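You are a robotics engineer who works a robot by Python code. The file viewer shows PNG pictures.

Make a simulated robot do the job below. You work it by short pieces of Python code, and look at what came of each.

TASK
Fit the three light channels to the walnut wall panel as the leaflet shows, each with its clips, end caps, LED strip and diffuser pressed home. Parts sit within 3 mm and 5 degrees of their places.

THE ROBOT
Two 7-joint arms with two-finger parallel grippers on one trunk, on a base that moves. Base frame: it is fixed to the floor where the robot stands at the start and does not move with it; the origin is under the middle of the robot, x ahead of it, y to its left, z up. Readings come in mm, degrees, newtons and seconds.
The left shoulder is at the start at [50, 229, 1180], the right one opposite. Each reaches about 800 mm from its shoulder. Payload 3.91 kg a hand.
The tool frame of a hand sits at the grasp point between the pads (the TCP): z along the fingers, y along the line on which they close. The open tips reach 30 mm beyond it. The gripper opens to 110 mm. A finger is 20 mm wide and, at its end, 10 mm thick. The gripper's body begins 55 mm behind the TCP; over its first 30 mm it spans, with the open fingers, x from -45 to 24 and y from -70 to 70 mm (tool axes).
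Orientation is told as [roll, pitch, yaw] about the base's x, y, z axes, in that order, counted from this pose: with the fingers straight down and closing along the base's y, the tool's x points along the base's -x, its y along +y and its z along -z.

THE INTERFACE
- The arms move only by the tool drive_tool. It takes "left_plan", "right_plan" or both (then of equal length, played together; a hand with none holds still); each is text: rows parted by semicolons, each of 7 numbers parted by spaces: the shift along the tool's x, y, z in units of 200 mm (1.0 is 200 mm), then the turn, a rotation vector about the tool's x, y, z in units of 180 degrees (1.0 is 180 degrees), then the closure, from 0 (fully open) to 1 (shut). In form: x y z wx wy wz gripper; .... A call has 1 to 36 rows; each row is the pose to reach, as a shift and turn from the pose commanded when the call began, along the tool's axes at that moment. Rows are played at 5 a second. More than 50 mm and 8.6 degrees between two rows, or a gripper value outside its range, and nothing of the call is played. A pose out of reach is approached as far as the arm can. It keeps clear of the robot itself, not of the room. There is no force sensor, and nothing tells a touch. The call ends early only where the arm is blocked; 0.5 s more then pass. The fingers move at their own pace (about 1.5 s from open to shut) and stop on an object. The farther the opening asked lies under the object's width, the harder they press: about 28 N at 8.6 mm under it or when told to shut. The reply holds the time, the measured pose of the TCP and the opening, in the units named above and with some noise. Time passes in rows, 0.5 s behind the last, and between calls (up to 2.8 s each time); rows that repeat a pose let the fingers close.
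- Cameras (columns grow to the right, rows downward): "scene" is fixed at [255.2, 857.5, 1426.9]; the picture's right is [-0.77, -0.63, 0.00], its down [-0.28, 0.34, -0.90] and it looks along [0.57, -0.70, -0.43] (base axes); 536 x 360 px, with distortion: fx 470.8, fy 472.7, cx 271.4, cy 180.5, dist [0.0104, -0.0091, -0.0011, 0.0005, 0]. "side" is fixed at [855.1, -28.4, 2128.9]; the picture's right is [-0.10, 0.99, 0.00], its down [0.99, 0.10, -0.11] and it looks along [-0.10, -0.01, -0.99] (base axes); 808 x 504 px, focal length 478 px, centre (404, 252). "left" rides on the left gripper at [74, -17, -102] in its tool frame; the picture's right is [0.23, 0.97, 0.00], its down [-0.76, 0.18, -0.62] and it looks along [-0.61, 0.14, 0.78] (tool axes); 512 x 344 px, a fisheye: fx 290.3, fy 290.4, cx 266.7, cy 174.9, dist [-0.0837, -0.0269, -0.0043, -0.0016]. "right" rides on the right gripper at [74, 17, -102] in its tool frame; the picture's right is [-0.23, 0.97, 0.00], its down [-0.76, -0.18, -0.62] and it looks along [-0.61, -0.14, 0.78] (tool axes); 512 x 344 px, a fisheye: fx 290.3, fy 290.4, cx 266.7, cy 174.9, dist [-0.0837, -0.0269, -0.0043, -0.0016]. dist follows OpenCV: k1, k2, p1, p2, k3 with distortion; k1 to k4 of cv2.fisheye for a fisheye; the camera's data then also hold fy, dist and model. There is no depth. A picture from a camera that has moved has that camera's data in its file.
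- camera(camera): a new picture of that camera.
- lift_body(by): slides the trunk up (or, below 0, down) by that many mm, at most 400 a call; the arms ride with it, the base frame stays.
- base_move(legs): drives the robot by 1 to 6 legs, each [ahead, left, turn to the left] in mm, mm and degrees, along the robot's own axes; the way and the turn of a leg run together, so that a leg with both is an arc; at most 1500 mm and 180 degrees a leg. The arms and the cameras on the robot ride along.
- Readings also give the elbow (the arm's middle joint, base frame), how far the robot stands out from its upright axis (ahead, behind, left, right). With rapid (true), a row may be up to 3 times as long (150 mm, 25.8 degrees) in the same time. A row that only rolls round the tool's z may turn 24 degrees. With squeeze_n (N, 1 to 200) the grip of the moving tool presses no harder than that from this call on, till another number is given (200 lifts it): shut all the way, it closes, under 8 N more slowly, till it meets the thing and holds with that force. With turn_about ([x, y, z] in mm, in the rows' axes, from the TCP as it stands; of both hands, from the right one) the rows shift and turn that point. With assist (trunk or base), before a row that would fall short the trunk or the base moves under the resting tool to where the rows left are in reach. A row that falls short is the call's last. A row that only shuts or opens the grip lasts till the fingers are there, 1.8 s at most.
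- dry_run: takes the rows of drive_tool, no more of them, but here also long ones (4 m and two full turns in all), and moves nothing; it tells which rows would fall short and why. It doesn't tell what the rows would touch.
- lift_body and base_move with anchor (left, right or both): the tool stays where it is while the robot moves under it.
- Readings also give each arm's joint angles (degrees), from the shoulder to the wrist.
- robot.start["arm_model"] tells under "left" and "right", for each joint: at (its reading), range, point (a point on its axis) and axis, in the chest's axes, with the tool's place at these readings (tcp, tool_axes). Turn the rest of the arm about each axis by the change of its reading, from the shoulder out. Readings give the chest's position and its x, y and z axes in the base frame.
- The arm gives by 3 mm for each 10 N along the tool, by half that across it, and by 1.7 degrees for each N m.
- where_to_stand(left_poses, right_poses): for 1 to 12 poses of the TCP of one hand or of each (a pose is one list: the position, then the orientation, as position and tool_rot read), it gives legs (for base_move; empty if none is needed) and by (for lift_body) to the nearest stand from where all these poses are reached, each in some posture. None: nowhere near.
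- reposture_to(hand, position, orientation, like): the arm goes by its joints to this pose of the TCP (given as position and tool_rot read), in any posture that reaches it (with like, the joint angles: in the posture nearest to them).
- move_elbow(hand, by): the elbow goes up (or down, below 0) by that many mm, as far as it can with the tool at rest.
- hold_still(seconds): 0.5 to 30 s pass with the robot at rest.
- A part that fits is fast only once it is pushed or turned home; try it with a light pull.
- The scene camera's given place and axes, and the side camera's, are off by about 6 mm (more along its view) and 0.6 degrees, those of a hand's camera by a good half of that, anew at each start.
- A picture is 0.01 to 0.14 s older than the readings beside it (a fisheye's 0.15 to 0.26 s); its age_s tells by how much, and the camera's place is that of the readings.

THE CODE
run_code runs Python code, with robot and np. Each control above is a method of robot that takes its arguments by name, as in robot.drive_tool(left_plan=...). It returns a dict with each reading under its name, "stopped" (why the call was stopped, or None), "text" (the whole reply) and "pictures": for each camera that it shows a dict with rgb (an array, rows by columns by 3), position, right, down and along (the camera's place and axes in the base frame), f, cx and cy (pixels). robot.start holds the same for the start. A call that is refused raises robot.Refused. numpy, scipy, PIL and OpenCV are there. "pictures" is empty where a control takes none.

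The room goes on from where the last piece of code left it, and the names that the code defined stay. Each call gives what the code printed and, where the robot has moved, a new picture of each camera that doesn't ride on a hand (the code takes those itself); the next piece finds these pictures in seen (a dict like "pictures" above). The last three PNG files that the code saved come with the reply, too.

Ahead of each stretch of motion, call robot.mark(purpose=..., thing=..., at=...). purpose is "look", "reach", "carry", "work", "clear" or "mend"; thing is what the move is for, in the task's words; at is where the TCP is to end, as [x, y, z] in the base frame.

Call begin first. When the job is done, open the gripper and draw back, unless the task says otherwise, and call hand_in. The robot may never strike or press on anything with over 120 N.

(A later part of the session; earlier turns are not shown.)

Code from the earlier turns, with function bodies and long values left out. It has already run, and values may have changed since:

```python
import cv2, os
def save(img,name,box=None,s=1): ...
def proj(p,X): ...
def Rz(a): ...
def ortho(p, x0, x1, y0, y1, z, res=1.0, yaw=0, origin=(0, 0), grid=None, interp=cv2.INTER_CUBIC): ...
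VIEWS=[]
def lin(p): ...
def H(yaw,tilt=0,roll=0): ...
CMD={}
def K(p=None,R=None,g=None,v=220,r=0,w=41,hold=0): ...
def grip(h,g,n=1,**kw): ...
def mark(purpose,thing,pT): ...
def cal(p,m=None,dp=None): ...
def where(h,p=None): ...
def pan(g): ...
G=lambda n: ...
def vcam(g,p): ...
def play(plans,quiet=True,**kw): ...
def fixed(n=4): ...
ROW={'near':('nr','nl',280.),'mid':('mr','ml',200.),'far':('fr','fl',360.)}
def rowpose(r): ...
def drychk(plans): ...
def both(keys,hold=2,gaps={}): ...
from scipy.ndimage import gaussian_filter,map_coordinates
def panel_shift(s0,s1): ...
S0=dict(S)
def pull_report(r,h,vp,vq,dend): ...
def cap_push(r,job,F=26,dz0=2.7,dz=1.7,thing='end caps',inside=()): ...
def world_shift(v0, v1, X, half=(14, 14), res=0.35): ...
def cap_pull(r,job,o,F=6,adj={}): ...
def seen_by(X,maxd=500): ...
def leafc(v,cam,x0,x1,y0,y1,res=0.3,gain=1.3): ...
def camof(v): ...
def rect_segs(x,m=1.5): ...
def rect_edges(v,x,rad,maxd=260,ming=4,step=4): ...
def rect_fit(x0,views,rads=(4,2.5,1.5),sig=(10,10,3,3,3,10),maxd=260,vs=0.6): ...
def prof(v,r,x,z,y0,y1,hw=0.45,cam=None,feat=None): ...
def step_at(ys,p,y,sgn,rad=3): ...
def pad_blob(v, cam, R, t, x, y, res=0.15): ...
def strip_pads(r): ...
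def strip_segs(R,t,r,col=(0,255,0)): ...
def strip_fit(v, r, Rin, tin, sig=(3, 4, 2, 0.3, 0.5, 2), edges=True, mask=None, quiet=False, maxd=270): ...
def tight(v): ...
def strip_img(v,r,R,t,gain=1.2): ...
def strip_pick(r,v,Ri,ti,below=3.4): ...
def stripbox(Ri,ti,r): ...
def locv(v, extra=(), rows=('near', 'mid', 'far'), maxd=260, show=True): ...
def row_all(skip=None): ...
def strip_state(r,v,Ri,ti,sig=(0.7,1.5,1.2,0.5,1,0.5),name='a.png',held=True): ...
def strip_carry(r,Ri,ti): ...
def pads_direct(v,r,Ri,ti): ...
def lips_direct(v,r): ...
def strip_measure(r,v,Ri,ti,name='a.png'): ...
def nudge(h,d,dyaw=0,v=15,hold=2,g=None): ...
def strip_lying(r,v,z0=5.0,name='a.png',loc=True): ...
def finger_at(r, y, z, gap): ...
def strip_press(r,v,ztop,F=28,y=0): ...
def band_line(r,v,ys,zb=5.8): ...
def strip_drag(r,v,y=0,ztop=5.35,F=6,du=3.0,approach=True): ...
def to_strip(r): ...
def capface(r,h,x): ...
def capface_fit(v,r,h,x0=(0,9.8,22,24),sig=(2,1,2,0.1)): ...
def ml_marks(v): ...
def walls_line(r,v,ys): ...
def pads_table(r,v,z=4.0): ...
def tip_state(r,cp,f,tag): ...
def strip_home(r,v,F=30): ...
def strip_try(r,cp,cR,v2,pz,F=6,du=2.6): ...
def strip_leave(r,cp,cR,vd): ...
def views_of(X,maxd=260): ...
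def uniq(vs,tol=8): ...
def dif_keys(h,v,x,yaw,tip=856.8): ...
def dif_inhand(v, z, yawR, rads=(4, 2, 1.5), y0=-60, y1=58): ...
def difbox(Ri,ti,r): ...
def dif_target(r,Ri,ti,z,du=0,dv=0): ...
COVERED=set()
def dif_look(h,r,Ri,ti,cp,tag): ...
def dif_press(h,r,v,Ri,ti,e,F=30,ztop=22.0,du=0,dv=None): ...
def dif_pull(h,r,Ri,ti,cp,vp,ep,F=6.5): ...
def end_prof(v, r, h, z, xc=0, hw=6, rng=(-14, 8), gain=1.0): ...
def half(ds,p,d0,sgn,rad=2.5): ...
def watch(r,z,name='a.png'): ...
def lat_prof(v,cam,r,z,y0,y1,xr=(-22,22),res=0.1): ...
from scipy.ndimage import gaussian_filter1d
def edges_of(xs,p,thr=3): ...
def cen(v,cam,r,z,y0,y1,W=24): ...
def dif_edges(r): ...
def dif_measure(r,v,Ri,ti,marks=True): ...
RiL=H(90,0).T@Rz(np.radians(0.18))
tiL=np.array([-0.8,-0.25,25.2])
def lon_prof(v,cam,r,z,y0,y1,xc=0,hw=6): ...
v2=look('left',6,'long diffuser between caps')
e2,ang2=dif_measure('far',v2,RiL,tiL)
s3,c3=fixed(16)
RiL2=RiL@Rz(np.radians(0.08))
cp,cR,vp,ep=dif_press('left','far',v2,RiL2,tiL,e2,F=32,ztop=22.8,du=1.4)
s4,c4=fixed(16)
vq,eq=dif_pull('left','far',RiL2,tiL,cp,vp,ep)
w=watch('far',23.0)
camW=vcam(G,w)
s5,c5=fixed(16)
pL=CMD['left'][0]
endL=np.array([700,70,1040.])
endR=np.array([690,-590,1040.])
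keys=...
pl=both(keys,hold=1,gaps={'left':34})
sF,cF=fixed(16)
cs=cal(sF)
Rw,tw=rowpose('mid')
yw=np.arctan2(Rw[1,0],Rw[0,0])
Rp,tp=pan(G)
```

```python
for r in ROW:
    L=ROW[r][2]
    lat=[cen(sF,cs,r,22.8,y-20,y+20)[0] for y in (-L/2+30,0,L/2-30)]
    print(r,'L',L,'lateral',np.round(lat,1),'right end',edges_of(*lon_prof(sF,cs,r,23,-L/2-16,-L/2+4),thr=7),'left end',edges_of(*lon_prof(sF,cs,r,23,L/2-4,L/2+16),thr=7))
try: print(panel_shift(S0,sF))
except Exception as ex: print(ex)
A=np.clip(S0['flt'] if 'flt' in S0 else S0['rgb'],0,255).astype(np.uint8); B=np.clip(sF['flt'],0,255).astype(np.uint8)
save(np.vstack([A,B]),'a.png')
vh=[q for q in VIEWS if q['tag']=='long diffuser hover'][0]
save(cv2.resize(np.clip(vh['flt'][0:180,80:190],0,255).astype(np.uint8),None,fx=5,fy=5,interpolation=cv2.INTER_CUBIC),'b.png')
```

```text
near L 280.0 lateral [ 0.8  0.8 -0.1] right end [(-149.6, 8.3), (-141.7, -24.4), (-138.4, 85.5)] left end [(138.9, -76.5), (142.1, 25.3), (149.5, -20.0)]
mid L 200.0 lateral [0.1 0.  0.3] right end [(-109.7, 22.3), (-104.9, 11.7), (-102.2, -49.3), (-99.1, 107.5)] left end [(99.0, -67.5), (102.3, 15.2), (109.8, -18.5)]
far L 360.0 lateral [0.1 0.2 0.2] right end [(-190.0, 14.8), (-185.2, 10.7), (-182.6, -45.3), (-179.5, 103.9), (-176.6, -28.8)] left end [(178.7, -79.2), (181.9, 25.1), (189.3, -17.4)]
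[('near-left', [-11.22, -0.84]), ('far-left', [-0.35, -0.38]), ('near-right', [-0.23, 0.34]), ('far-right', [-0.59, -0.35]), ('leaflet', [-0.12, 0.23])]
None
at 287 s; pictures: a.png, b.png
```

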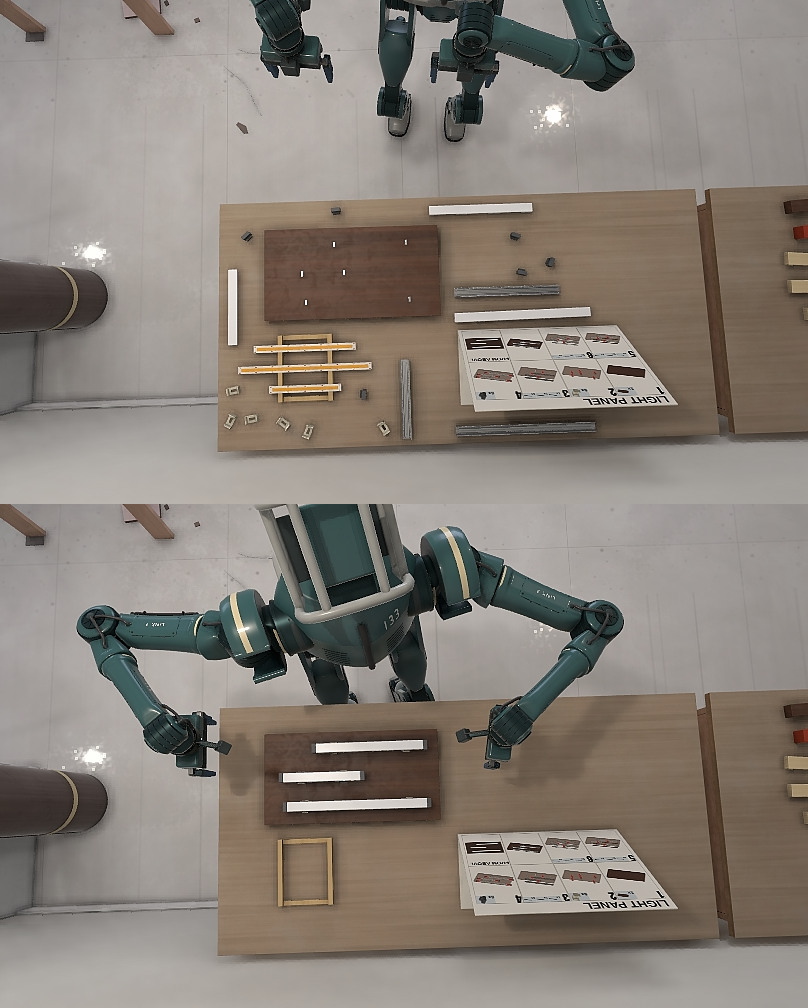

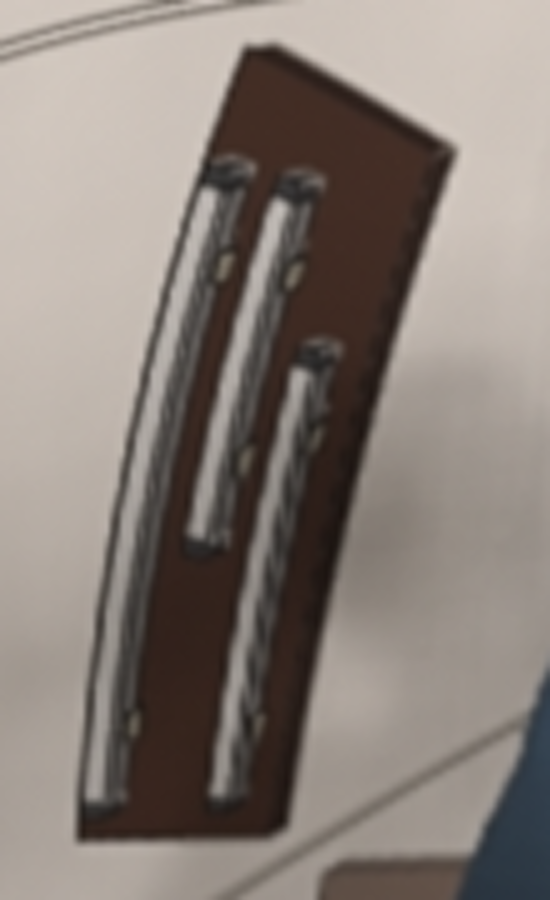

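```python
Rp,tp=pan(G); yw=np.arctan2(Rp[1,0],Rp[0,0])
def pe(q,axis,at,rng):
    g=lin(q).astype(float).mean(2); ds=np.arange(rng[0],rng[1],0.1); P=[]
    for o in np.arange(at-10,at+10.1,1):
        X=np.stack([ds,np.full_like(ds,o),np.zeros_like(ds)],1) if axis==0 else np.stack([np.full_like(ds,o),ds,np.zeros_like(ds)],1)
        X=X@Rz(yw).T+[tp[0],tp[1],875.06]; P.append(map_coordinates(g,proj(cs,X)[:,::-1].T,order=3,mode='nearest'))
    p=np.mean(P,0); d=np.abs(gaussian_filter1d(p,5,order=1)); return round(float(ds[d.argmax()]),1)
for nm,q in (('start',S0),('now',sF)): print(nm,'near edge',pe(q,0,205,(-128,-100)),'left edge',pe(q,1,-103,(212,238)))
save(np.hstack([ortho(dict(cs,flt=q['flt'] if 'flt' in q else q['rgb']),-150,-60,170,260,875.06,0.15,yaw=yw,origin=tp[:2],grid=20) for q in (S0,sF)]),'a.png')
```

```text
start near edge -119.9 left edge 230.1
now near edge -119.8 left edge 230.2
at 287 s; pictures: a.png
```

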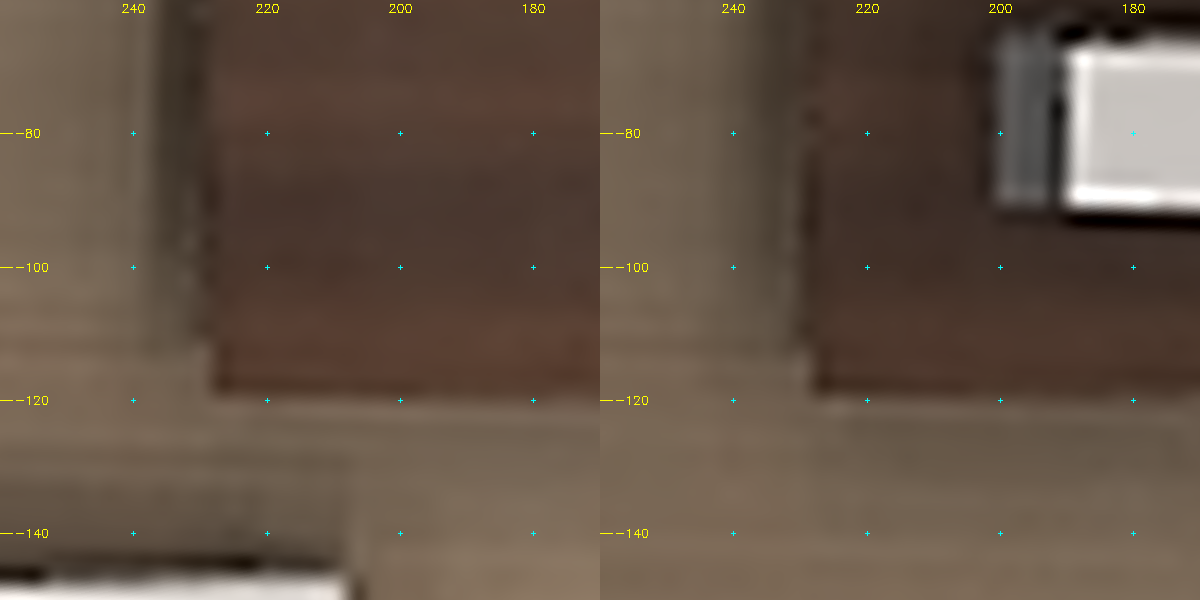

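Request:
hand_in()

```text
Handed in.
```

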